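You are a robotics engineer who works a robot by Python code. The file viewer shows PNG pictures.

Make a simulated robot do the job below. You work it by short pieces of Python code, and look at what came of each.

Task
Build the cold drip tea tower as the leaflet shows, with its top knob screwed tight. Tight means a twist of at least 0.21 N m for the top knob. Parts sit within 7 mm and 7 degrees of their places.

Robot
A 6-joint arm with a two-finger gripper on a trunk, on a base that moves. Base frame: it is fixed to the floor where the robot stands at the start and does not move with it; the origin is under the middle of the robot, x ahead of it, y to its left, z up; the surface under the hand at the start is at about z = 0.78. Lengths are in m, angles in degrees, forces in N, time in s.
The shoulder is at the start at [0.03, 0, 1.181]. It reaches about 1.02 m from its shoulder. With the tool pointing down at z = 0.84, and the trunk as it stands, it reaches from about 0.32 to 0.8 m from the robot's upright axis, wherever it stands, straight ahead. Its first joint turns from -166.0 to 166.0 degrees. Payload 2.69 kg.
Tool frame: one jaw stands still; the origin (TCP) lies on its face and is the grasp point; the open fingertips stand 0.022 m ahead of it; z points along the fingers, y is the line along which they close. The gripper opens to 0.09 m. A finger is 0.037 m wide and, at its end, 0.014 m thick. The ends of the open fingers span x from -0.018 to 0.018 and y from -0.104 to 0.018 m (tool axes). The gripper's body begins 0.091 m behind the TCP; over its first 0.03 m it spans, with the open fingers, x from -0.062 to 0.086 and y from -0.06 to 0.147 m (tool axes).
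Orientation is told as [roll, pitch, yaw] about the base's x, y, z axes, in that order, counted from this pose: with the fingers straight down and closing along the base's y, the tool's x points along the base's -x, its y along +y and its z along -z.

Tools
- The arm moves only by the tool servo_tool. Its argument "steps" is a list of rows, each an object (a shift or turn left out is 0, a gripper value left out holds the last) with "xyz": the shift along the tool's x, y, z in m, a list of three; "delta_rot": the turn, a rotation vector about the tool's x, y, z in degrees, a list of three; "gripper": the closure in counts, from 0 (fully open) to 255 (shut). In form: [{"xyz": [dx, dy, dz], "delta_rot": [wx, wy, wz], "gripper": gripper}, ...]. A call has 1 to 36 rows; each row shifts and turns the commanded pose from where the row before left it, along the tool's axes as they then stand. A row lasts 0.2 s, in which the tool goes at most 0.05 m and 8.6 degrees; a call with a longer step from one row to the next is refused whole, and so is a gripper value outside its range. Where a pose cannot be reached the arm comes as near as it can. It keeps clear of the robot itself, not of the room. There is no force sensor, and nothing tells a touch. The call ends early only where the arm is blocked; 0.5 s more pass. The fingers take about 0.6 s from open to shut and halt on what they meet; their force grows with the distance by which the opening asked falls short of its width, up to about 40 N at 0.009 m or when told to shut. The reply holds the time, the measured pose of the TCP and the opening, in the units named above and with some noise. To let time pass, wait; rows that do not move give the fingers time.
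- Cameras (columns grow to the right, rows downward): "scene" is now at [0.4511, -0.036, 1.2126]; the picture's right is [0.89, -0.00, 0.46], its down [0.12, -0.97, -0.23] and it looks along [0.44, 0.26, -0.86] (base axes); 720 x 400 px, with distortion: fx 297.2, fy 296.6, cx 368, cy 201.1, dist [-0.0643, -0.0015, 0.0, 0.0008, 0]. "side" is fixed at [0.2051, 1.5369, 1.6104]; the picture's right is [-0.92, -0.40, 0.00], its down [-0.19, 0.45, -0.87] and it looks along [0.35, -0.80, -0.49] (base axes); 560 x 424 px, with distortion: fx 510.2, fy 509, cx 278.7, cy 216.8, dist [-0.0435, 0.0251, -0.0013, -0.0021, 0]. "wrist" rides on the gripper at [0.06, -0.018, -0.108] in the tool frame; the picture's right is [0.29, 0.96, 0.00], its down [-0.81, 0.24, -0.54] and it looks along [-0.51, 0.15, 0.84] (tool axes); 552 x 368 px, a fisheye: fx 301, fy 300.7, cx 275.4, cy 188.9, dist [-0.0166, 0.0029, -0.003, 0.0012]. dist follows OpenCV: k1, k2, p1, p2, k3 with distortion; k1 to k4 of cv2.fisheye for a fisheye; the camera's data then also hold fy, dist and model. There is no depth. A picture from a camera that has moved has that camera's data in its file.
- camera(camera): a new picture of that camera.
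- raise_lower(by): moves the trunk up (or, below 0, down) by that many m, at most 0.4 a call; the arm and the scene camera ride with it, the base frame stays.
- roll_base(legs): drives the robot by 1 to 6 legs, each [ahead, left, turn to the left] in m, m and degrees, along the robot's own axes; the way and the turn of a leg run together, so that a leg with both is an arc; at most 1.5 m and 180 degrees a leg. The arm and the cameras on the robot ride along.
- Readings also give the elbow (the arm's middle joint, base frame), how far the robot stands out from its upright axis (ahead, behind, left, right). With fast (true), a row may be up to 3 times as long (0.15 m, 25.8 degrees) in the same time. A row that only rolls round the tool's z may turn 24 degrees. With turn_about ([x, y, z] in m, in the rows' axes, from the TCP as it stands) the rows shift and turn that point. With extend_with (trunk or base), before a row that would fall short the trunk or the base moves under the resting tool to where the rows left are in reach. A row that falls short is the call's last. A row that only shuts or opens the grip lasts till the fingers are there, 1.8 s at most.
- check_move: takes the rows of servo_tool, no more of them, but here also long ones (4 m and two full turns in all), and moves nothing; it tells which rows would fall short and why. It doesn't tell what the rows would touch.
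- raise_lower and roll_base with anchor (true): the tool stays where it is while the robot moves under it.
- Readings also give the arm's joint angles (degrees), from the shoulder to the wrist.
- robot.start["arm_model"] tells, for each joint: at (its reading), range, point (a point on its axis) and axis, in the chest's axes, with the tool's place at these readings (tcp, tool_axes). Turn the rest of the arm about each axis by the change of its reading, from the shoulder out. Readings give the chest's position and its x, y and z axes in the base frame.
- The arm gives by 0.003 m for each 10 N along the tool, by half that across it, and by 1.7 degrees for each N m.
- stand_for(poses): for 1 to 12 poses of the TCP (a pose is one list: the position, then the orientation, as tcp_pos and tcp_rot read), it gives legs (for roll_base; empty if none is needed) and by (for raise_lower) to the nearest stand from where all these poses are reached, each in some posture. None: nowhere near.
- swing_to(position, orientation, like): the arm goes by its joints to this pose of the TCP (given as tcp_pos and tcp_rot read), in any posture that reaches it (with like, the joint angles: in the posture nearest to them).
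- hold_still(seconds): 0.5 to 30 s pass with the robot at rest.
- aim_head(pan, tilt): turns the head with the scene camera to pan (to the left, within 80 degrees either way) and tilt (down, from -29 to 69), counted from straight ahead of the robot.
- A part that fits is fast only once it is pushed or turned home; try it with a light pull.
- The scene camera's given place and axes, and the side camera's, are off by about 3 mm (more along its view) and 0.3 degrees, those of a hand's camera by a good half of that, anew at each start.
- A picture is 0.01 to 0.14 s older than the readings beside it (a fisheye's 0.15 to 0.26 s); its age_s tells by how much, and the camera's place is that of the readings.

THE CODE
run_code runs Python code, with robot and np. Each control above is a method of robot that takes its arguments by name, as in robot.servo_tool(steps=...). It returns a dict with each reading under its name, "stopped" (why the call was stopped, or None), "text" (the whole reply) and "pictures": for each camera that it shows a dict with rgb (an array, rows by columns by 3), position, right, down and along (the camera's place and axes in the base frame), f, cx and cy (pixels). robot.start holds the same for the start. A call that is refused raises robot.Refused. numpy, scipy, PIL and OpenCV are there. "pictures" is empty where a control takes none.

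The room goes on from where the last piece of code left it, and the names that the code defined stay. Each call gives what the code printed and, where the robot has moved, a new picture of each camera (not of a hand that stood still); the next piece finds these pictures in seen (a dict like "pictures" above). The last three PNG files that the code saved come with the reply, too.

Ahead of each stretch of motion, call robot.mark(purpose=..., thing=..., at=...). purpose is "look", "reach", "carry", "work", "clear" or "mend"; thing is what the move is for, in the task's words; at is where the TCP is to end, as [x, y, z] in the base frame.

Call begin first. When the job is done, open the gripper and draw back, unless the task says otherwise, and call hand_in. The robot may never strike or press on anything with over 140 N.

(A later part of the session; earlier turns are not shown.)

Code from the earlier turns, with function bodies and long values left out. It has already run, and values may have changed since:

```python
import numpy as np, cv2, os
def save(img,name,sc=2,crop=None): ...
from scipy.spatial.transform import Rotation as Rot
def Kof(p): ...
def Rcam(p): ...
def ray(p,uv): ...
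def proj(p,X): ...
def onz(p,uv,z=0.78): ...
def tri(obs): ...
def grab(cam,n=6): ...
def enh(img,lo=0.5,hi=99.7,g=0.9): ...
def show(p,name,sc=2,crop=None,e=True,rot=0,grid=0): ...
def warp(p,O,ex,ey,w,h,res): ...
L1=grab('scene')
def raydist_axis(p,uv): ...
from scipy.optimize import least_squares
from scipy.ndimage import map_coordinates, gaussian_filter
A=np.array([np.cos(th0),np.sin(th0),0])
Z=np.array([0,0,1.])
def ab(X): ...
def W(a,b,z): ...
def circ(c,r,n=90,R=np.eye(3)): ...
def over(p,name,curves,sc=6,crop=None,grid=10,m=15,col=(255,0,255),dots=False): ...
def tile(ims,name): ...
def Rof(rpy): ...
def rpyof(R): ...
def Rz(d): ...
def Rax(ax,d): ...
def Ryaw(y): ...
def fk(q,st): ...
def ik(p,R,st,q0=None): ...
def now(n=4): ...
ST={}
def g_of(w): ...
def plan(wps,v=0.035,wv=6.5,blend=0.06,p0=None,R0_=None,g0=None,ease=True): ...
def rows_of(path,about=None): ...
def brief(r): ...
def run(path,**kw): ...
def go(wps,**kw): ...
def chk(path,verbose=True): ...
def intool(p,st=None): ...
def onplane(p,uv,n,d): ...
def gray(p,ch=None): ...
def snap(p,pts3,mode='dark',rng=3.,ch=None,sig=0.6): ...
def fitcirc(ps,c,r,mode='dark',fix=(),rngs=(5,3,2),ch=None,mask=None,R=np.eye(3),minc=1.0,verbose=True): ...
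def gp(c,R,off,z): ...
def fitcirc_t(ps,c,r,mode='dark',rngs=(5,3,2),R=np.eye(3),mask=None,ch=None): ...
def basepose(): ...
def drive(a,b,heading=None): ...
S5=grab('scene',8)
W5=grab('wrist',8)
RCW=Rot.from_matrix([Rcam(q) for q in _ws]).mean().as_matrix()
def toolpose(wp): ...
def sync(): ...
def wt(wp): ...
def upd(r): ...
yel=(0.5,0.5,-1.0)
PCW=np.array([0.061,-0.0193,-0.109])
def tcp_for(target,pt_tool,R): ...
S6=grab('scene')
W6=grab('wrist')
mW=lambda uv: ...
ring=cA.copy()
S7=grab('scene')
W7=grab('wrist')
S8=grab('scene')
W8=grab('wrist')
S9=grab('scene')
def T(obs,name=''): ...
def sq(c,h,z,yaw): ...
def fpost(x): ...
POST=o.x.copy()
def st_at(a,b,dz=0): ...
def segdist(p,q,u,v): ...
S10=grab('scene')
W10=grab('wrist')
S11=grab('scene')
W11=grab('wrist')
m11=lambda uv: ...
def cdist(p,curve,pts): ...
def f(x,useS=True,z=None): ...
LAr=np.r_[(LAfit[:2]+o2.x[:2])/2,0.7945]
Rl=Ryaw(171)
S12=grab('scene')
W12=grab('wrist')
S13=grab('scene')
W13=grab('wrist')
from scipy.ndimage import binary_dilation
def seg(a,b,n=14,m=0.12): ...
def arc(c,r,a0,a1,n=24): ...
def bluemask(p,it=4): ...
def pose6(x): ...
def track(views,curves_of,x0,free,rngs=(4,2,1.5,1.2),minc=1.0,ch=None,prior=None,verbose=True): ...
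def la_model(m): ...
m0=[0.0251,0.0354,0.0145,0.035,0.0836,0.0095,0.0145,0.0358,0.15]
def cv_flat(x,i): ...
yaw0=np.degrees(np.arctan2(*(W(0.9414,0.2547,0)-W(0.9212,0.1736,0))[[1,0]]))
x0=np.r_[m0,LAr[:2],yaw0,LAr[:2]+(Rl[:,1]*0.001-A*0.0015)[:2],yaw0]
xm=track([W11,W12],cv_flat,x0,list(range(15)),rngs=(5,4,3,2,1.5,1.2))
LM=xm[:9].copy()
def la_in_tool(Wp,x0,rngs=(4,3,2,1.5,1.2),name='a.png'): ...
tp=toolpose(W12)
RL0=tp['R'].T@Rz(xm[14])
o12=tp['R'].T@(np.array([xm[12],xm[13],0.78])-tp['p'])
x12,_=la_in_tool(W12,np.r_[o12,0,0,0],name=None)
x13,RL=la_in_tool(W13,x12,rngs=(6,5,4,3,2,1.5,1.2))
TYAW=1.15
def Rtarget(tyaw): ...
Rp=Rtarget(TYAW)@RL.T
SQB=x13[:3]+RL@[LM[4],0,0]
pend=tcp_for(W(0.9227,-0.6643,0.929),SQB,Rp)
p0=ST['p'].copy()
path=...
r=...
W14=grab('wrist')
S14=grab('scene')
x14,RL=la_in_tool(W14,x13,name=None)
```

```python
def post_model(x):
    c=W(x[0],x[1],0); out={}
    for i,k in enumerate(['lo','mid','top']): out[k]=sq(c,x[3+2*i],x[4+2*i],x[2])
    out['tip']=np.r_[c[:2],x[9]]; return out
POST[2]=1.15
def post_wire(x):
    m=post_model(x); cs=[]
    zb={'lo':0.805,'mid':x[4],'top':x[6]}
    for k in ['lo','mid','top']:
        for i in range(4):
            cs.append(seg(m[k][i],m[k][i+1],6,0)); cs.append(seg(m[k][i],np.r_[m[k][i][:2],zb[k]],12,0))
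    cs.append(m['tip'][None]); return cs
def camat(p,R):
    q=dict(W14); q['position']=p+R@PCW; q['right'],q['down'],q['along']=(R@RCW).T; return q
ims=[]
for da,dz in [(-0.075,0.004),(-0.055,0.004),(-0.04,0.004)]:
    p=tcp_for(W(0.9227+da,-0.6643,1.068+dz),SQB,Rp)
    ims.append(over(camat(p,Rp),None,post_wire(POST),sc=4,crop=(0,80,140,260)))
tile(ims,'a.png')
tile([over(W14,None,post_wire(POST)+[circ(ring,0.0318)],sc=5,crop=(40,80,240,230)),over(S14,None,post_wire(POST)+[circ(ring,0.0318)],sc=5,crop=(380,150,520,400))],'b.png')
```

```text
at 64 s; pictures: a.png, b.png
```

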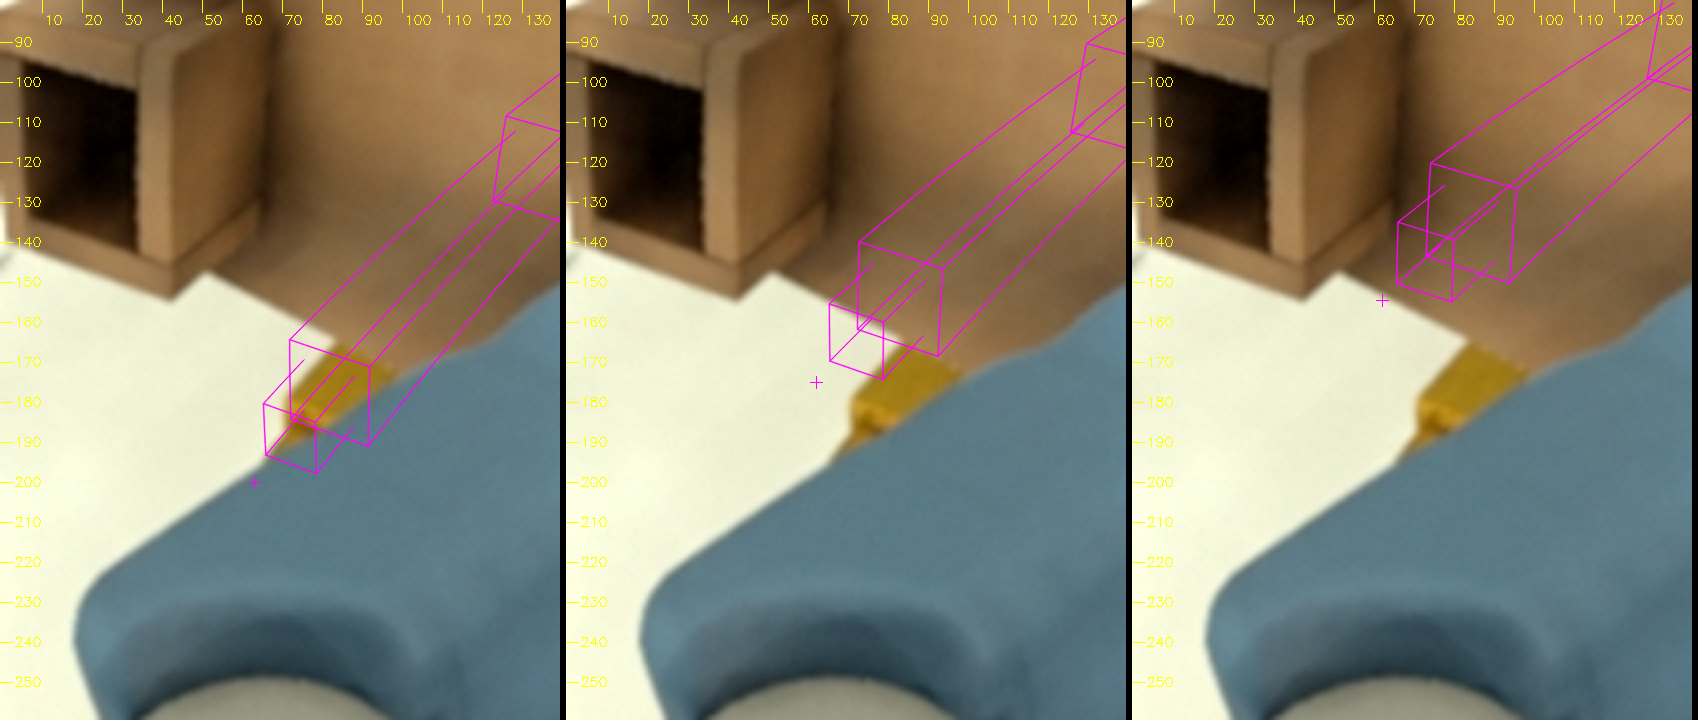

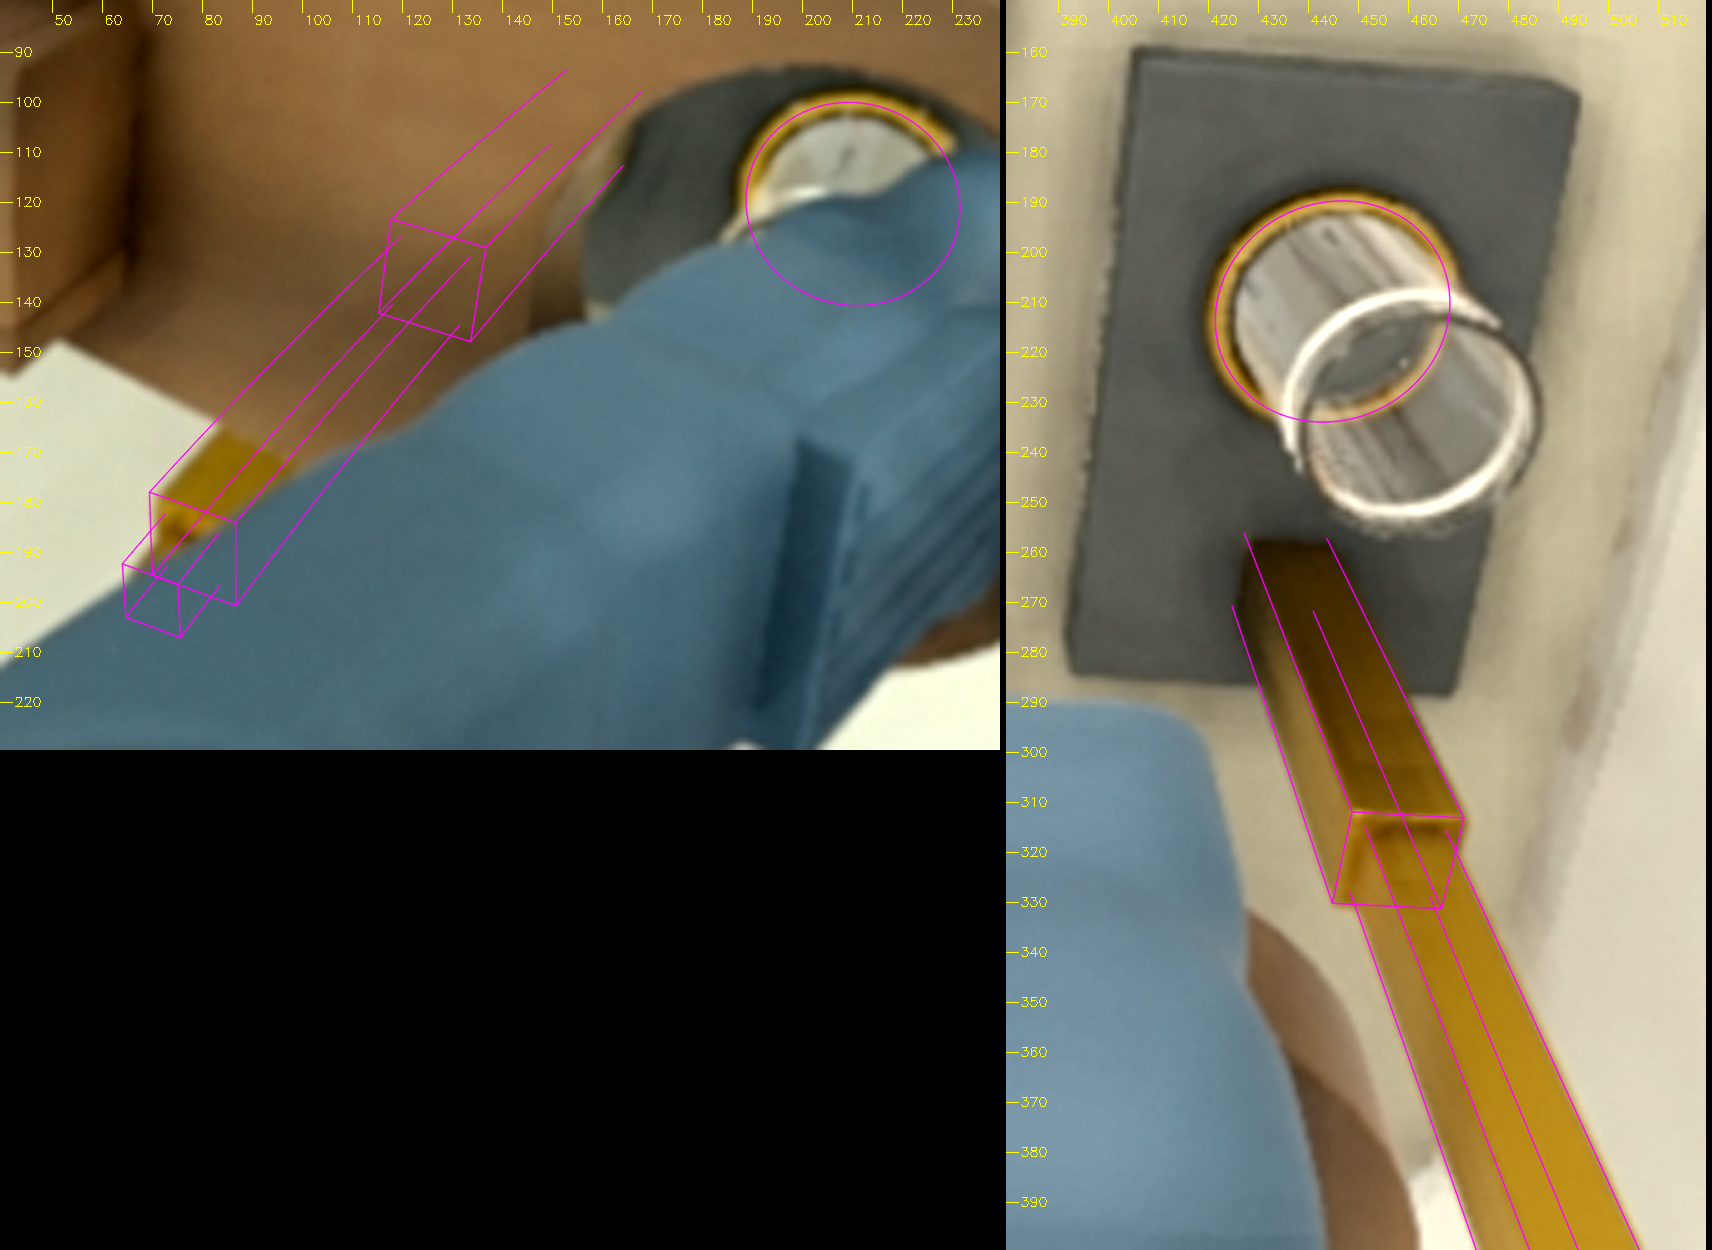

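```python
xh=(x13+x14)/2; RL=Rot.from_rotvec(xh[3:6]).as_matrix()@RL0; SQB=xh[:3]+RL@[LM[4],0,0]
Rp=Rtarget(TYAW)@RL.T
p=tcp_for(W(0.9227-0.072,-0.6643+0.016,1.068+0.006),SQB,Rp)
r=go([(p,Rp)],v=0.02)
W15=grab('wrist',8); S15=grab('scene',8)
tile([over(W15,None,post_wire(POST),sc=10,crop=(30,140,110,215),dots=True),over(S15,None,post_wire(POST)+[circ(ring,0.0318)],sc=4,crop=(350,150,520,400),dots=True)],'a.png')
```

```text
t 65.8 abz [ 0.8456 -0.5335  1.0964] rpy [2.2, 0.1, 16.3] w 0.0114 q [-8.3, 35.3, 0.0, 84.5, 2.5, 60.4, -10.8] stopped None
  err mm [-0.9 -2.6 -1.2] deg [0.06 0.18 0.34]
at 66 s; pictures: scene, wrist, side, a.png
```

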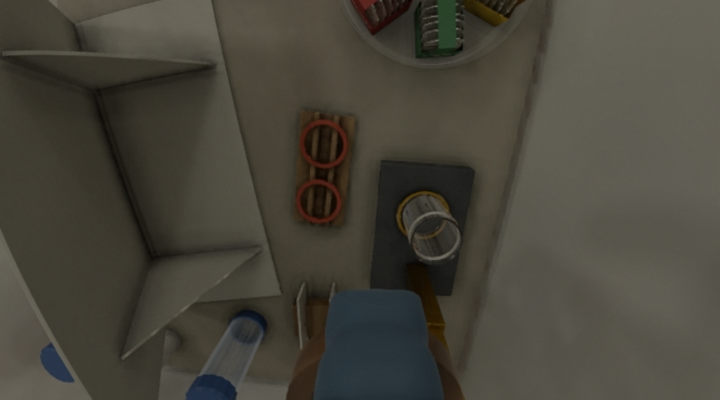

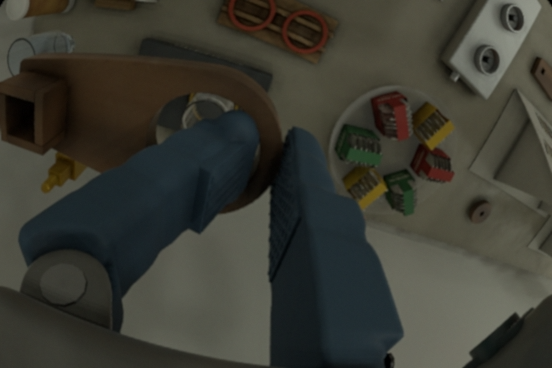

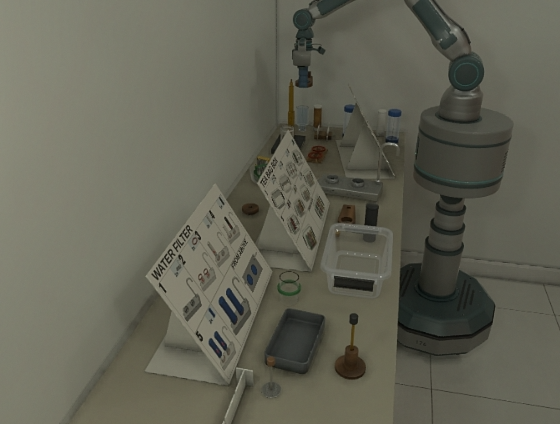

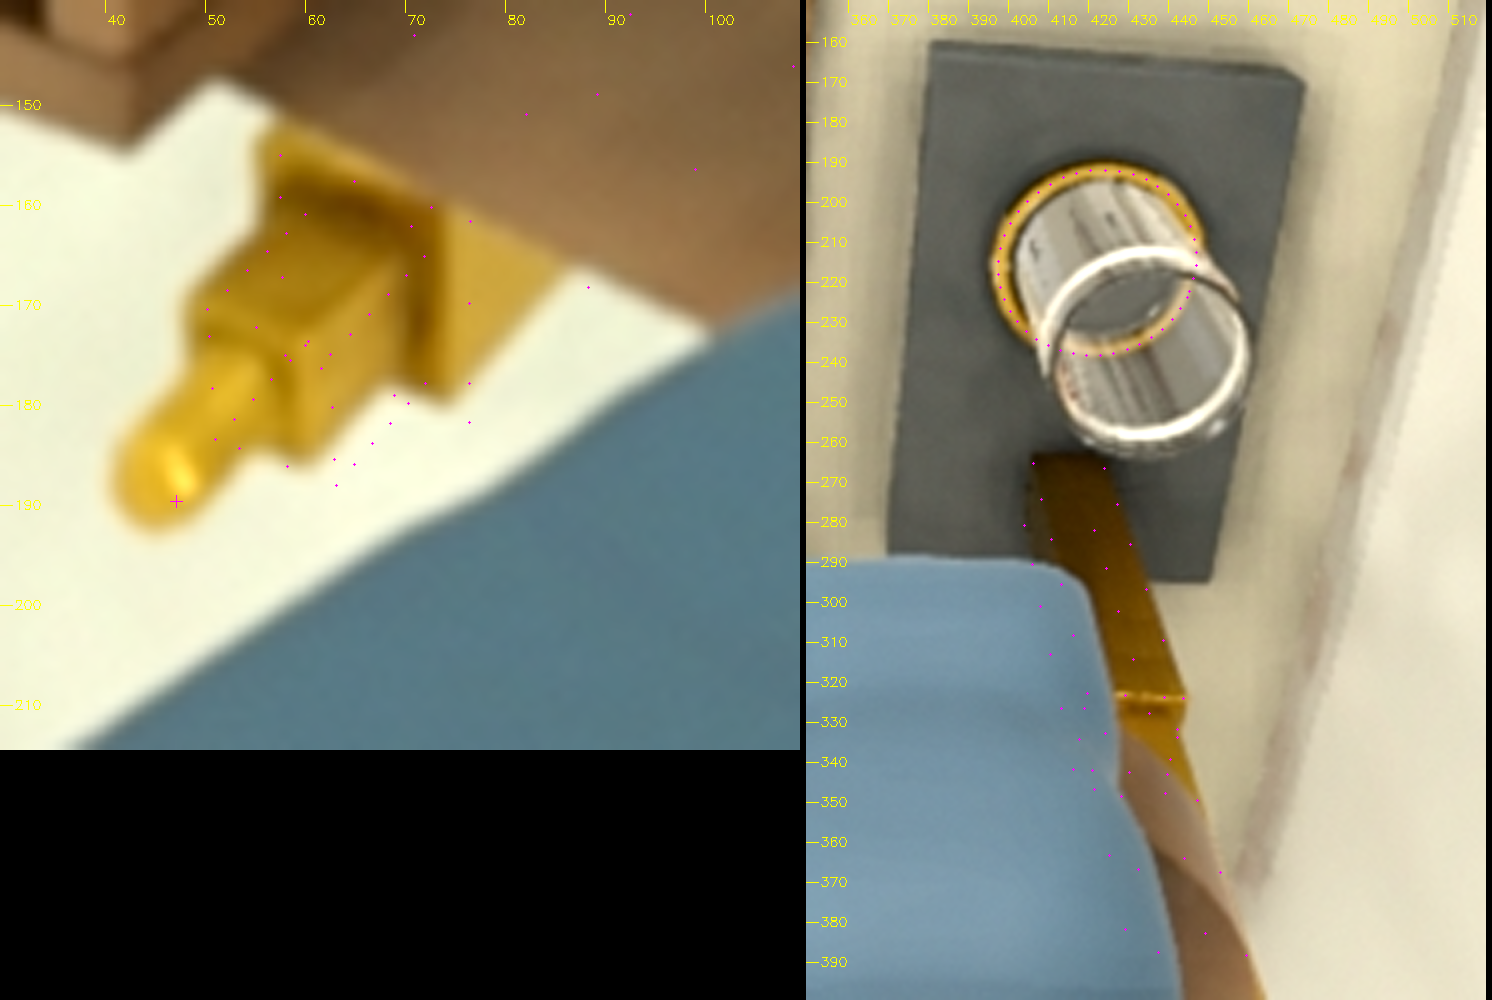

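```python
print('before',ST['p'],ST['tcp_pos'],W15['age_s'])
r=upd(robot.hold_still(seconds=0.5)); print('after',ST['p'],ST['tcp_pos'],r['t'])
W15b=grab('wrist',8); S15b=grab('scene',8)
def shift(a,b,box):
    x0,y0,x1,y1=box; A_=gray(a)[y0:y1,x0:x1]; B_=gray(b)[y0:y1,x0:x1]
    M=np.eye(2,3,dtype=np.float32); cv2.findTransformECC(A_,B_,M,cv2.MOTION_TRANSLATION,(3,100,1e-6),None,1); return M[:,2]
print(shift(W15,W15b,(36,165,70,196)),shift(W15,W15b,(220,0,340,60)),shift(S15,S15b,(280,100,480,280)))
red=(1,-0.5,-0.5)
def orings(p,g):
    out=[]
    for c in g: out.append(fitcirc([p],c,ORr,mode='bright',ch=red,fix='zr',verbose=False,rngs=(4,3,2))[0])
    return np.array(out)
g=[onz(S6,uv,0.80) for uv in [(281.5,113),(230.5,192)]]
OR=[]
for c in g:
    cc,ORr=fitcirc([S6,S7,S8,S14,S15b],c,0.025,mode='bright',ch=red); OR.append(cc)
for n,p in dict(S6=S6,S7=S7,S8=S8,S14=S14,S15=S15b,W6=W6,W7=W7,W14=W14,W15=W15b).items():
    print(n,((ab(orings(p,OR))-ab(np.array(OR)))[:,:2]*1000).round(1).ravel())
```

```text
before [ 0.9287 -0.3705  1.0964] [0.9296, -0.3711, 1.096] 0.219
after [ 0.9286 -0.3706  1.0965] [0.9296, -0.3712, 1.0961] 66.3
[0.5857 0.1861] [0.678  0.0415] [-0.024  -0.2198]
fit [ 0.8658 -0.3521  0.7981  0.0272] ab [ 0.7872 -0.504   0.7981] n 351 med res 0.18
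fit [ 0.8773 -0.4264  0.799   0.027 ] ab [ 0.7849 -0.5792  0.799 ] n 344 med res 0.14
S6 [-0.2 -0.1 -0.1 -0.1]
S7 [ 0.  -0.9  0.4  0.2]
S8 [-0.   0.8  0.   0.9]
S14 [ 0.2 -0.   0.1 -0.1]
S15 [ 0.2 -0.   0.2 -0.1]
W6 [-0.8  0.7 -0.8  0.2]
W7 [-0.4  0.4 -0.2 -0. ]
W14 [-0.9  1.3 -1.   0.8]
W15 [-2.3 -1.2 -2.3 -1.8]
at 66 s; pictures: scene, wrist, side
```

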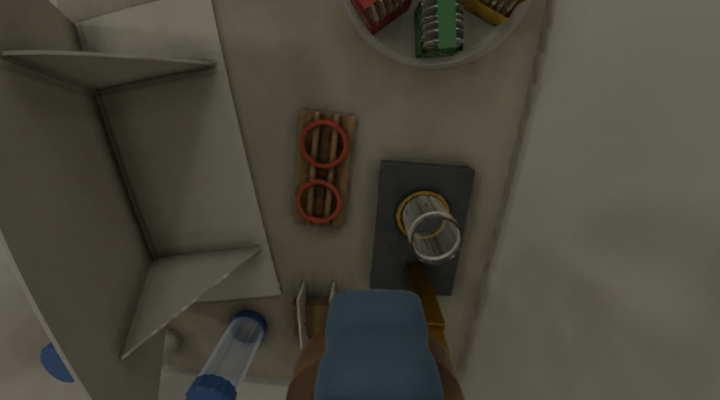

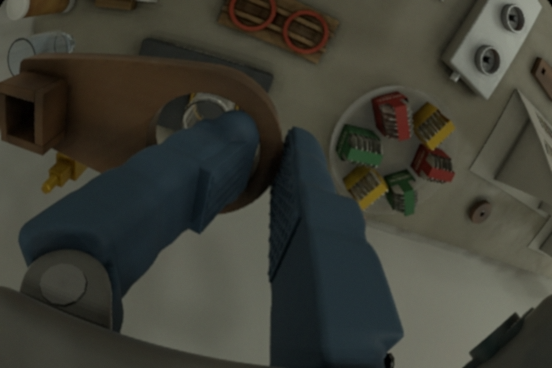

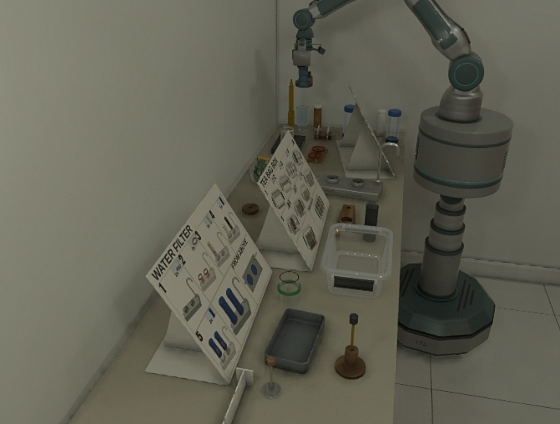

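```python
for n,(a_,b_) in dict(p10=(S10,W10),p11=(S11,W11),p12=(S12,W12),p13=(S13,W13),p14=(S14,W14),p15=(S15,W15),p15b=(S15b,W15b)).items():
    q=intool(a_,toolpose(b_)); print(n,(q['position']*1000).round(2),np.degrees(Rot.from_matrix(Rcam(q)@Rcam(intool(S15b,toolpose(W15b))).T).as_rotvec()).round(3))
print(ST['joint angles'],ST['chest position'],ST['chest axes'])
pf_,Rf_,_=fk(ST['joint angles'],ST); print(pf_,ST['p'],ST['tcp_pos'],rpyof(Rf_),rpyof(ST['R']),ST['tcp_rot'])
print('bracket shift in wrist picture 14->15b',shift(W14,W15b,(5,85,70,140)),'finger',shift(W14,W15b,(30,250,110,320)))
print('finger shift in head picture 14->15b',shift(S14,S15b,(325,300,425,400)))
```

```text
p10 [  1.5   83.36 -69.75] [ 0.003  0.09  -0.056]
p11 [  1.5   80.8  -69.73] [ 0.013 -0.032 -0.081]
p12 [  2.69  80.51 -70.5 ] [-0.035  0.017 -0.072]
p13 [  1.35  80.43 -68.9 ] [ 0.026  0.07  -0.095]
p14 [  0.67  81.02 -70.39] [-0.059  0.041 -0.11 ]
p15 [ -1.07  82.23 -69.98] [-0.002 -0.003  0.003]
p15b [ -1.06  82.35 -69.98] [ 0. -0. -0.]
[-8.3, 35.3, 0.0, 84.6, 2.5, 60.4, -10.8] [0.296, -0.4505, 1.1808] [[0.9996, -0.0265, -0.0035], [0.0265, 0.9996, -0.0005], [0.0035, 0.0004, 1.0]]
[ 0.9279 -0.3694  1.0984] [ 0.9286 -0.3706  1.0965] [0.9296, -0.3712, 1.0961] [ 2.1435  0.0108 16.3443] [ 2.1915  0.1804 16.4627] [2.1, 0.1, 16.3]
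bracket shift in wrist picture 14->15b [-0.0277  0.0358] finger [0.004  0.0167]
finger shift in head picture 14->15b [3.9158 0.6078]
at 66 s; pictures: none, as the robot has not moved
```

```python
pairs=dict(p10=(S10,W10),p11=(S11,W11),p12=(S12,W12),p13=(S13,W13),p14=(S14,W14),p15=(S15b,W15b))
qs=[intool(a_,toolpose(b_)) for a_,b_ in pairs.values()]
PCH=np.mean([q['position'] for q in qs],0); RCH=Rot.from_matrix([Rcam(q) for q in qs]).mean().as_matrix(); print(PCH)
def toolpose_h(sp):
    R=Rot.from_matrix(Rcam(sp)).as_matrix()@RCH.T; return dict(p=sp['position']-R@PCH,R=R)
def wfix(wp,sp,d=np.zeros(6)):
    tp=toolpose_h(sp); q=dict(wp); q['position']=tp['p']+tp['R']@(PCW+d[:3]); q['right'],q['down'],q['along']=(tp['R']@Rot.from_rotvec(d[3:]).as_matrix()@RCW).T; return q
for n in ('p14','p15'):
    sp,wp=pairs[n]; print(n,((ab(orings(wfix(wp,sp),OR))-ab(np.array(OR)))[:,:2]*1000).round(1).ravel())
W10f,W11f,W12f,W13f,W14f,W15f=[wfix(b_,a_) for a_,b_ in pairs.values()]
T([(W10f,(239.7,49.3)),(W11f,(455.5,145))],'lid'); T([(S10,(366.8,192.8)),(W10f,(239.7,49.3)),(W11f,(455.5,145)),(S9,(453.7,184.5))],'lid')
tile([over(W14f,None,post_wire(POST),sc=10,crop=(50,150,110,205),dots=True),over(W15f,None,post_wire(POST),sc=10,crop=(30,140,110,205),dots=True)],'a.png')
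```

```text
[ 0.0011  0.0814 -0.0699]
p14 [-0.4  1.4 -0.5  0.7]
p15 [-0.2 -0.  -0.2 -0.6]
lid [0.9243 0.003  0.7962] [0.0016, 0.0016]
lid [0.9252 0.003  0.796 ] [0.0007, 0.0009, 0.0024, 0.0012]
at 66 s; pictures: a.png
```

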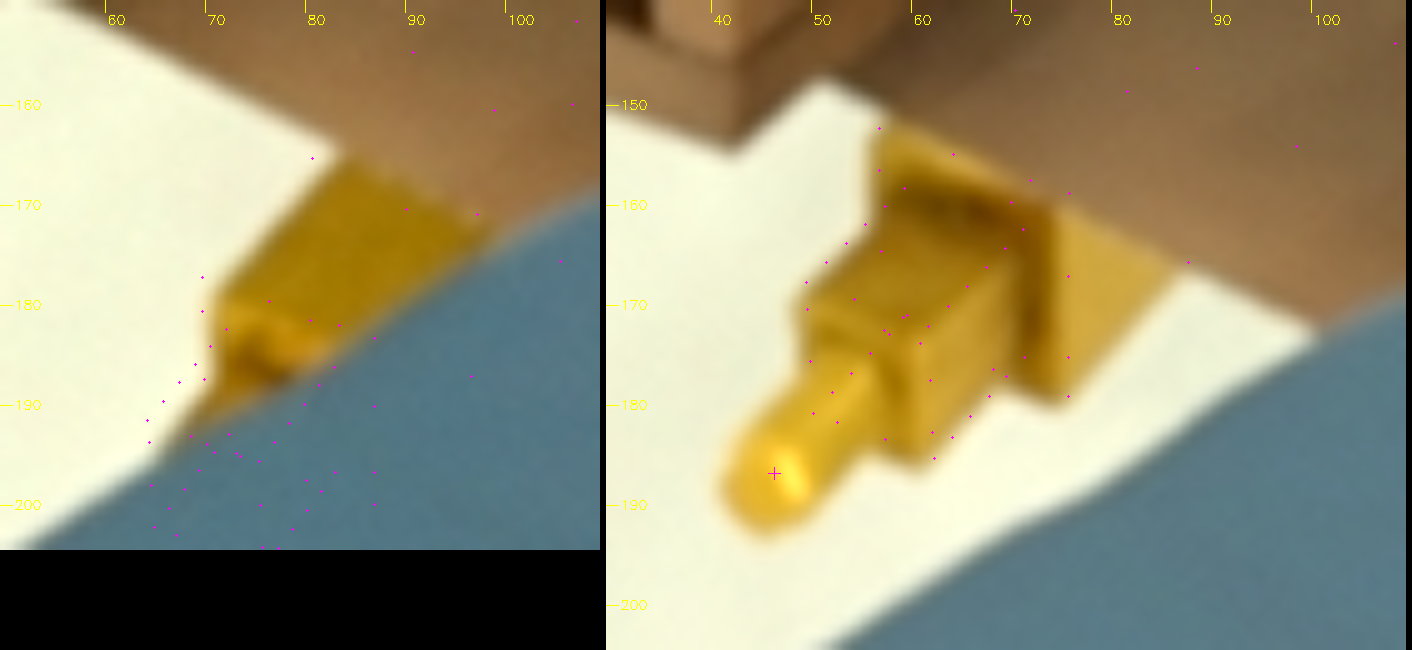

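```python
def lin_seg(a,b,n,m=0.1): return seg(a,b,n,m)
def sil_idx(c,h,yaw,cam):
    q=sq(c,h,0,yaw)[:4,:2]; d=q-cam[:2]; d0=np.array(c[:2])-cam[:2]
    an=np.arctan2(d0[0]*d[:,1]-d0[1]*d[:,0],d@d0); return an.argmin(),an.argmax()
def far_edges(c,h,yaw,cam):
    q=sq(c,h,0,yaw)[:,:2]; out=[]
    for i in range(4):
        m=(q[i]+q[i+1])/2; n=m-np.array(c[:2])
        if n@(cam[:2]-m)<0: out.append(i)
    return out
# landmarks: 0 a,1 b,2 yaw,3 hlo,4 zlo,5 hmid,6 zmid,7 htop,8 ztop,9 ztip,10 rstud,11 L,12 zring,13 rin,14 rout,15 zb,16 ha,17 b+,18 b-, 19-21 OR1,22-24 OR2,25 rOR
LM0=np.r_[0.9227,-0.6643,1.15,0.012,0.9288,0.0088,1.040,0.0056,1.055,1.068,0.003,0.0836,0.8128,0.0297,0.0339,0.805,0.058,0.146,0.038,OR[0],OR[1],0.0271]
def tower_curves(m,cam,want):
    c=W(m[0],m[1],0); Rt=Rz(10.5+m[2]); out=[]
    zb=[m[15]+0.02,m[4]+0.012,m[6]+0.007]
    for k,nm in enumerate(['lo','mid','top']):
        if nm not in want: continue
        h,z=m[3+2*k],m[4+2*k]; Q=sq(c,h,z,m[2]); h0=LM0[3+2*k]; c0=W(LM0[0],LM0[1],0)
        for i in sil_idx(c0,h0,LM0[2],cam): out.append((nm+'v',seg(Q[i],np.r_[Q[i][:2],zb[k]],[14,20,5][k],0.1 if k<2 else 0.2),'edge',(0,0,1)))
        if k>0:
            for i in far_edges(c0,h0,LM0[2],cam): out.append((nm+'h',seg(Q[i],Q[i+1],9,0.08),'edge',(0,0,1)))
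    rc=c+Rt@np.array([0,m[11],0])+Z*m[12]
    if 'ring' in want: out.append(('ring',circ(rc,(m[13]+m[14])/2,40),'bright',yel))
    if 'base' in want:
        Q=[c+Rt@np.array([sx*m[16],sy,0])+Z*m[15] for sx,sy in [(-1,-m[18]),(-1,m[17]),(1,m[17]),(1,-m[18]),(-1,-m[18])]]
        Q0=[W(LM0[0]+sx*LM0[16],LM0[1]+sy,0) for sx,sy in [(-1,-LM0[18]),(-1,LM0[17]),(1,LM0[17]),(1,-LM0[18]),(-1,-LM0[18])]]; ctr=np.mean(Q0[:4],0)
        for i in range(4):
            mid=(Q0[i]+Q0[i+1])/2; n=(mid-ctr)/np.linalg.norm(mid-ctr)
            if n@(cam-mid)<-0.015: out.append(('base',seg(Q[i],Q[i+1],14,0.06),'edge',(1,0,0)))
    if 'or' in want:
        for j in (19,22): out.append(('or',circ(m[j:j+3],m[25],30),'bright',red))
    return out
def rel(sp,wp): 
    Rs=Rot.from_matrix(Rcam(sp)).as_matrix(); return Rs.T@(wp['position']-sp['position']),Rs.T@Rot.from_matrix(Rcam(wp)).as_matrix()
def meanrel(prs):
    v=[rel(a_,b_) for a_,b_ in prs]; return np.mean([x[0] for x in v],0),Rot.from_matrix([x[1] for x in v]).mean().as_matrix()
REL={12:meanrel([(S5,W5),(S6,W6),(S7,W7),(S8,W8)]),20:meanrel(list(pairs.values()))}
def setcam(p,pos,R):
    q=dict(p); q['position']=pos; q['right'],q['down'],q['along']=R.T; return q
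def rv(v): return Rot.from_rotvec(v).as_matrix()
def headcam(sp,dH,eps=np.zeros(6)):
    R=rv(eps[3:])@Rot.from_matrix(Rcam(sp)).as_matrix(); pos=sp['position']+eps[:3]
    return setcam(sp,pos+R@dH[:3],R@rv(dH[3:]))
def wristcam(wp,sp,tilt,dW,eps=np.zeros(6)):
    R=rv(eps[3:])@Rot.from_matrix(Rcam(sp)).as_matrix(); pos=sp['position']+eps[:3]; t,Rr=REL[tilt]
    return setcam(wp,pos+R@(t+Rr@dW[:3]),R@Rr@rv(dW[3:]))
ALL={'lo','mid','top','ring','base','or'}
VIEWS=[('L1',0,'h',L1,L1,None,{'lo','mid','top','ring'}),('S5',1,'h',S5,S5,12,{'ring','base'}),
 ('S6',2,'h',S6,S6,12,{'ring','base','or'}),('W6',2,'w',W6,S6,12,{'lo','mid','or','base'}),
 ('S7',3,'h',S7,S7,12,{'base','or'}),('W7',3,'w',W7,S7,12,{'lo','or','base'}),
 ('S8',4,'h',S8,S8,12,{'base','or'}),('W8',4,'w',W8,S8,12,{'lo','mid','top','base'}),
 ('S14',5,'h',S14,S14,20,{'lo','mid','base','or'}),
 ('S15',6,'h',S15b,S15b,20,{'lo','mid','base','or'}),('W15',6,'w',W15b,S15b,20,{'mid','top','or'})]
def unpack(x): return x[:26],x[26:32],{12:x[32:38],20:x[38:44]},x[44:].reshape(-1,6)
def cams(x):
    m,dH,dW,E=unpack(x)
    return [headcam(p,dH,E[k]) if ty=='h' else wristcam(p,sp,tl,dW[tl],E[k]) for n,k,ty,p,sp,tl,w in VIEWS]
x=np.r_[LM0,np.zeros(18),np.zeros(6*7)]
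cs=cams(x)
ims=[over(c_,None,[cv[1] for cv in tower_curves(LM0,c_['position'],v[6])],sc=2,dots=True,m=8) for c_,v in zip(cs,VIEWS)]
tile([ims[i] for i in (0,1,2,6,8)],'a.png'); tile([ims[i] for i in (3,7)],'b.png'); tile([ims[i] for i in (4,5)],'c.png')
```

```text
at 66 s; pictures: a.png, b.png, c.png
```

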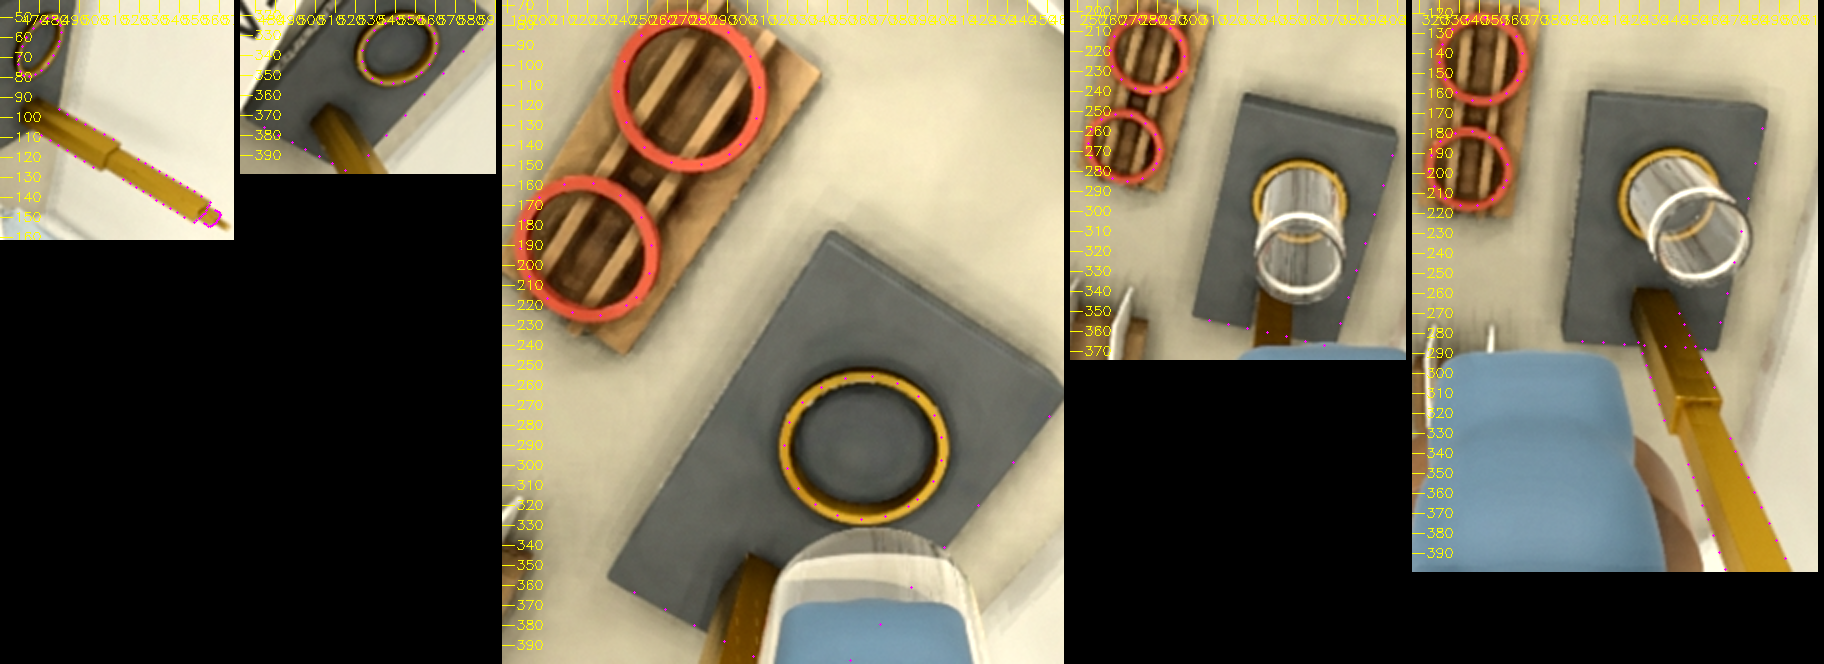

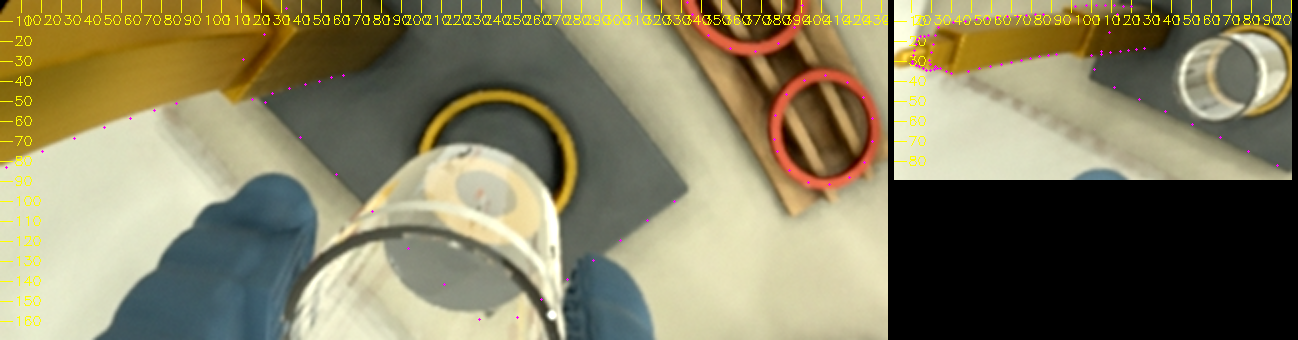

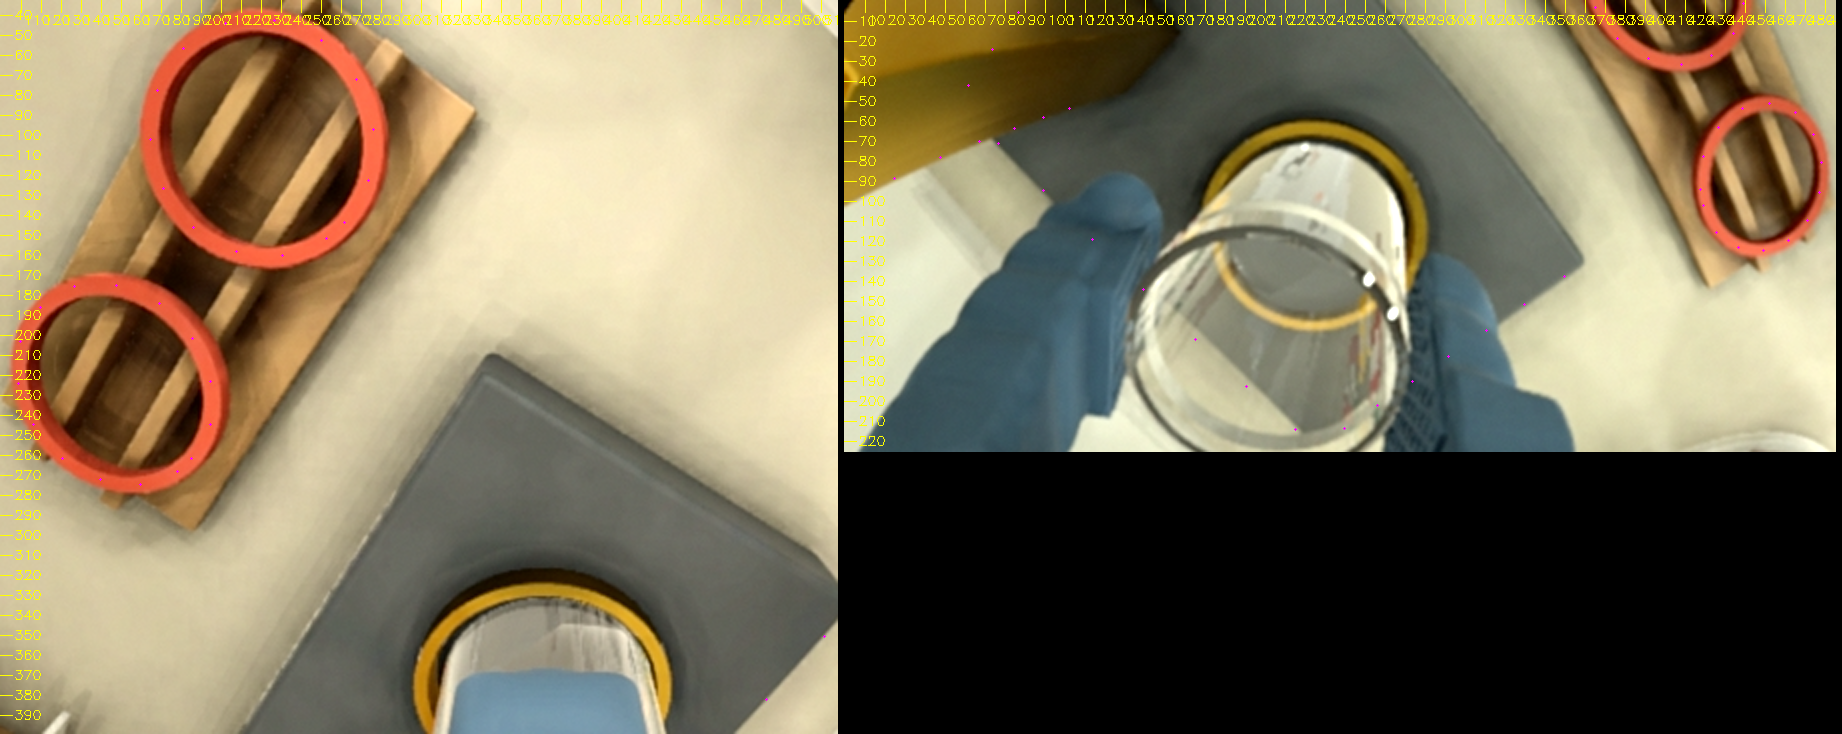

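```python
def polymask(p,polys):
    m=np.zeros(p['rgb'].shape[:2],np.uint8)
    for q in polys: cv2.fillPoly(m,[np.array(q,np.int32)],1)
    return m>0
carW=[(135,165),(165,112),(200,75),(235,65),(275,85),(288,150),(285,215),(230,245),(160,225)]
brW=[(0,78),(18,55),(220,60),(285,120),(285,215),(100,177),(52,151),(43,158),(0,145)]
OCC=dict(S5=[[(500,355),(530,355),(552,400),(515,400)]],S6=[[(285,400),(305,338),(335,325),(410,328),(435,400)]],W6=[carW],W7=[carW],S7=[[(300,400),(305,330),(370,310),(440,340),(440,400)]],
 S8=[[(335,300),(390,300),(388,345),(362,350),(362,400),(335,400)]],W8=[[(150,10),(215,8),(215,62),(150,64)]],
 S14=[[(430,205),(492,205),(492,258),(430,258)],[(285,285),(428,285),(432,328),(455,350),(465,400),(285,400)]],
 S15=[[(405,205),(465,205),(465,268),(405,268)],[(285,285),(425,285),(432,328),(455,350),(470,400),(285,400)]],W15=[brW],L1=[])
MS={v[0]:bluemask(v[3])&(v[2]=='w')&(v[3]['rgb'][...,2]>v[3]['rgb'][...,0]*1.25)|polymask(v[3],OCC[v[0]]) for v in VIEWS}
def BA(x,rngs=(4,3,2,1.5)):
    sig=np.r_[[.01,.01,3,.002,.01,.002,.01,.002,.01,.0001,.0001,.003,.003,.0001,.0001,.003,.005,.005,.005],[.005]*6,.002,
      [.002]*3,[np.radians(.3)]*3,[.0025]*3,[np.radians(.35)]*3,[.0025]*3,[np.radians(.35)]*3,np.tile([.0005]*3+[np.radians(.05)]*3,(len(x)-44)//6)]
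    xp=np.r_[LM0,np.zeros(len(x)-26)]
    for rg in rngs:
        obs=[]
        for vi,(c_,v) in enumerate(zip(cams(x),VIEWS)):
            for j,(nm,cv,mode,ch) in enumerate(tower_curves(x[:26],v[3]['position'],v[6])):
                uv,n,ok,cn=snap(c_,cv,mode,rg if mode=='edge' else rg+2,ch,0.6 if mode=='edge' else 1.2); ok&=cn>(4 if mode=='edge' else 2)
                ms=MS[v[0]]; ui=np.clip(np.round(uv).astype(int),0,np.array(ms.shape[::-1])-1); ok&=~ms[ui[:,1],ui[:,0]]
                obs.append((vi,j,uv,n,ok,nm))
        def f(y,split=False):
            cs=cams(y); cv=[tower_curves(y[:26],v[3]['position'],v[6]) for v in VIEWS]
            o=[((proj(cs[vi],cv[vi][j][1])-uv)*n).sum(1)[ok]/(0.8 if nm in('or','ring') else 0.5) for vi,j,uv,n,ok,nm in obs]
            if split: return o
            o=np.concatenate(o); o=np.sign(o)*np.sqrt(np.log1p(o*o))
            return np.r_[o,(y-xp)/sig]
        o=least_squares(f,x,x_scale=sig,max_nfev=12); x=o.x
    res=f(x,True)
    for vi,v in enumerate(VIEWS): print(v[0],[(ob[5],len(r_),round(float(np.median(r_))*.5,1)) for ob,r_ in zip(obs,res) if ob[0]==vi and len(r_)])
    C=np.linalg.inv(o.jac.T@o.jac)
    return x,C
import time; t0=time.time()
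xb,Cb=BA(np.r_[LM0,np.zeros(18),np.zeros(6*7)]); print(time.time()-t0)
m,dH,dW,E=unpack(xb); sdv=np.sqrt(np.diag(Cb))
print(m[:19]); print(sdv[:19]); print('dH',dH[:3]*1000,np.degrees(dH[3:]))
for k in dW: print('dW',k,dW[k][:3]*1000,np.degrees(dW[k][3:]))
print(np.c_[E[:,:3]*1000,np.degrees(E[:,3:])].round(2))
```

```text
L1 [('lov', 14, 0.1), ('lov', 14, -0.1), ('midv', 20, 0.1), ('midv', 20, -0.1), ('midh', 9, 0.1), ('midh', 8, 0.0), ('topv', 5, 0.0), ('topv', 5, 0.1), ('toph', 7, 0.1), ('toph', 8, -0.3), ('ring', 40, -0.2)]
S5 [('ring', 40, -0.0), ('base', 11, -0.1), ('base', 10, -0.0)]
S6 [('ring', 37, 0.1), ('base', 6, 0.2), ('base', 6, -0.0), ('or', 30, 0.0), ('or', 30, -0.0)]
W6 [('lov', 4, -0.2), ('midv', 14, -0.0), ('base', 6, 0.0), ('base', 6, -0.1), ('or', 30, 0.0), ('or', 13, -0.1)]
S7 [('base', 4, 0.1), ('or', 10, 0.1)]
W7 [('lov', 8, -0.0), ('base', 4, -0.1), ('base', 3, 0.1), ('or', 30, -0.0), ('or', 13, -0.0)]
S8 [('base', 13, 0.0), ('base', 7, -0.1), ('or', 30, -0.0), ('or', 30, -0.0)]
W8 [('lov', 4, 0.1), ('lov', 10, 0.1), ('midv', 20, -0.0), ('midv', 20, -0.1), ('midh', 7, 0.1), ('midh', 6, -0.1), ('topv', 5, 1.3), ('topv', 5, 0.1), ('toph', 9, 0.1), ('toph', 5, 0.0), ('base', 12, -0.1), ('base', 2, 0.3)]
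S14 [('lov', 14, -0.0), ('lov', 13, 0.1), ('midv', 15, -0.1), ('midv', 18, 0.0), ('base', 8, -0.1), ('base', 2, 0.2), ('or', 30, 0.1), ('or', 30, -0.0)]
S15 [('lov', 14, 0.0), ('base', 8, -0.0), ('base', 3, -0.0), ('or', 30, 0.0), ('or', 30, -0.0)]
W15 [('midv', 2, 0.0), ('midh', 3, -0.1), ('midh', 4, 0.0), ('topv', 5, -0.1), ('topv', 5, 0.1), ('toph', 5, 0.1), ('toph', 6, 0.1), ('or', 30, 0.1), ('or', 19, -0.0)]
67.56351661682129
[ 0.9237 -0.6658  1.4827  0.0125  0.9285  0.009   1.04    0.0055  1.0557  1.068   0.003   0.0845  0.8115  0.0297  0.0339  0.8029  0.06    0.1489
  0.0402]
[0.0009 0.001  0.1288 0.0001 0.01   0.     0.001  0.0001 0.001  0.0001 0.0001 0.0004 0.001  0.0001 0.0001 0.001  0.0003 0.0005 0.0006]
dH [-0.3629 -0.6488 -0.4756] [-0.1553  0.0052 -0.0491]
dW 12 [-2.0411  0.1615 -0.3004] [-0.0236  0.2602  0.116 ]
dW 20 [-0.689  -0.1229 -0.2986] [-0.035   0.0184  0.1128]
[[ 0.08  0.    0.14 -0.01 -0.02  0.01]
 [ 0.1   0.08  0.    0.01 -0.    0.  ]
 [ 0.09  0.18 -0.08  0.    0.01  0.02]
 [-0.01 -0.28  0.14  0.01 -0.02 -0.02]
 [-0.   -0.14  0.01 -0.02  0.02  0.01]
 [-0.07  0.12 -0.14 -0.    0.02 -0.01]
 [-0.19  0.05  0.    0.01  0.01 -0.01]]
at 66 s; pictures: none, as the robot has not moved
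```

```python
TM=xb[:26].copy(); dHc=dH.copy(); dWc=dW[20].copy()
def HC_(sp): return headcam(sp,dHc)
def WC_(wp,sp): return wristcam(wp,sp,20,dWc)
def la_head(m,kind):
    ri,ro,t,H,L,hs,ho,wy,sl=m
    if kind=='top':   # seen from above (S10)
        P=lambda sx,sy,h,z:(L+sx*h,sy*h,z)
        return [arc((0,0,t),ri,-180,180,40),arc((0,0,t),ro,100,260),seg((0.01,-wy+0.01*sl,t),(0.07,-wy+0.07*sl,t),14),seg((0.01,wy-0.01*sl,t),(0.07,wy-0.07*sl,t),14),seg(P(-1,1,hs,H),P(-1,-1,hs,H)),seg(P(-1,1,ho,H),P(-1,-1,ho,H))]
    if kind=='hover': return [arc((0,0,t),ro,85,275,30),arc((0,0,t),ri,150,210,10)]
    if kind=='held': return [arc((0,0,t),ro,100,140,12),arc((0,0,t),ro,220,260,12),arc((0,0,0),ro,112,135,10),arc((0,0,0),ro,222,243,10)]
v_=[WC_(W11,S11),HC_(S11),HC_(S10),WC_(W10,S10),WC_(W12,S12),HC_(S12)]
def cv2_(x,i):
    k=0 if i<4 else 1
    R=Rz(x[9+3*k+2]); o=np.array([x[9+3*k],x[9+3*k+1],x[15]])
    cs=la_model(x[:9]) if i in (0,4) else la_head(x[:9],{1:'hover',2:'top',3:'top',5:'held'}[i])
    return [c@R.T+o for c in cs]
x0=np.r_[xm,0.78]
x1=track(v_,cv2_,x0,list(range(9,16)),rngs=(6,5,4,3),verbose=False)
xm2=track(v_,cv2_,x1,list(range(16)),rngs=(3,2,1.5,1.2)); print(xm2)
tile([over(v_[i],None,cv2_(xm2,i),sc=4,dots=True) for i in (1,2,3)],'a.png')
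tile([over(v_[i],None,cv2_(xm2,i),sc=4,dots=True) for i in (4,5)],'b.png')
```

```text
n 540 med 0.19 [-0.2, 0.3, -0.0, 0.0, -0.1, -0.1, -0.1, -0.0, -0.1, -0.1, 0.3, -0.1, -0.1, -0.1, 0.1, 0.2, 0.1, None, -0.3, 0.2, 1.0, -0.4, None, None, -0.1, 0.3, -0.1, 0.0, None, -0.4, 0.1, 0.4, -0.1, -0.2, 0.3, 0.1, 0.1, 0.1, -0.1, -0.0, 0.3, -0.1, -0.0, -0.0, -0.0, 0.1, None, None, -0.2, None]
[ 0.025   0.0344  0.0144  0.0333  0.082   0.0094  0.014   0.0346  0.1559  0.8758  0.3394 86.6237  0.8751  0.3388 87.1056  0.7846]
at 66 s; pictures: a.png
```

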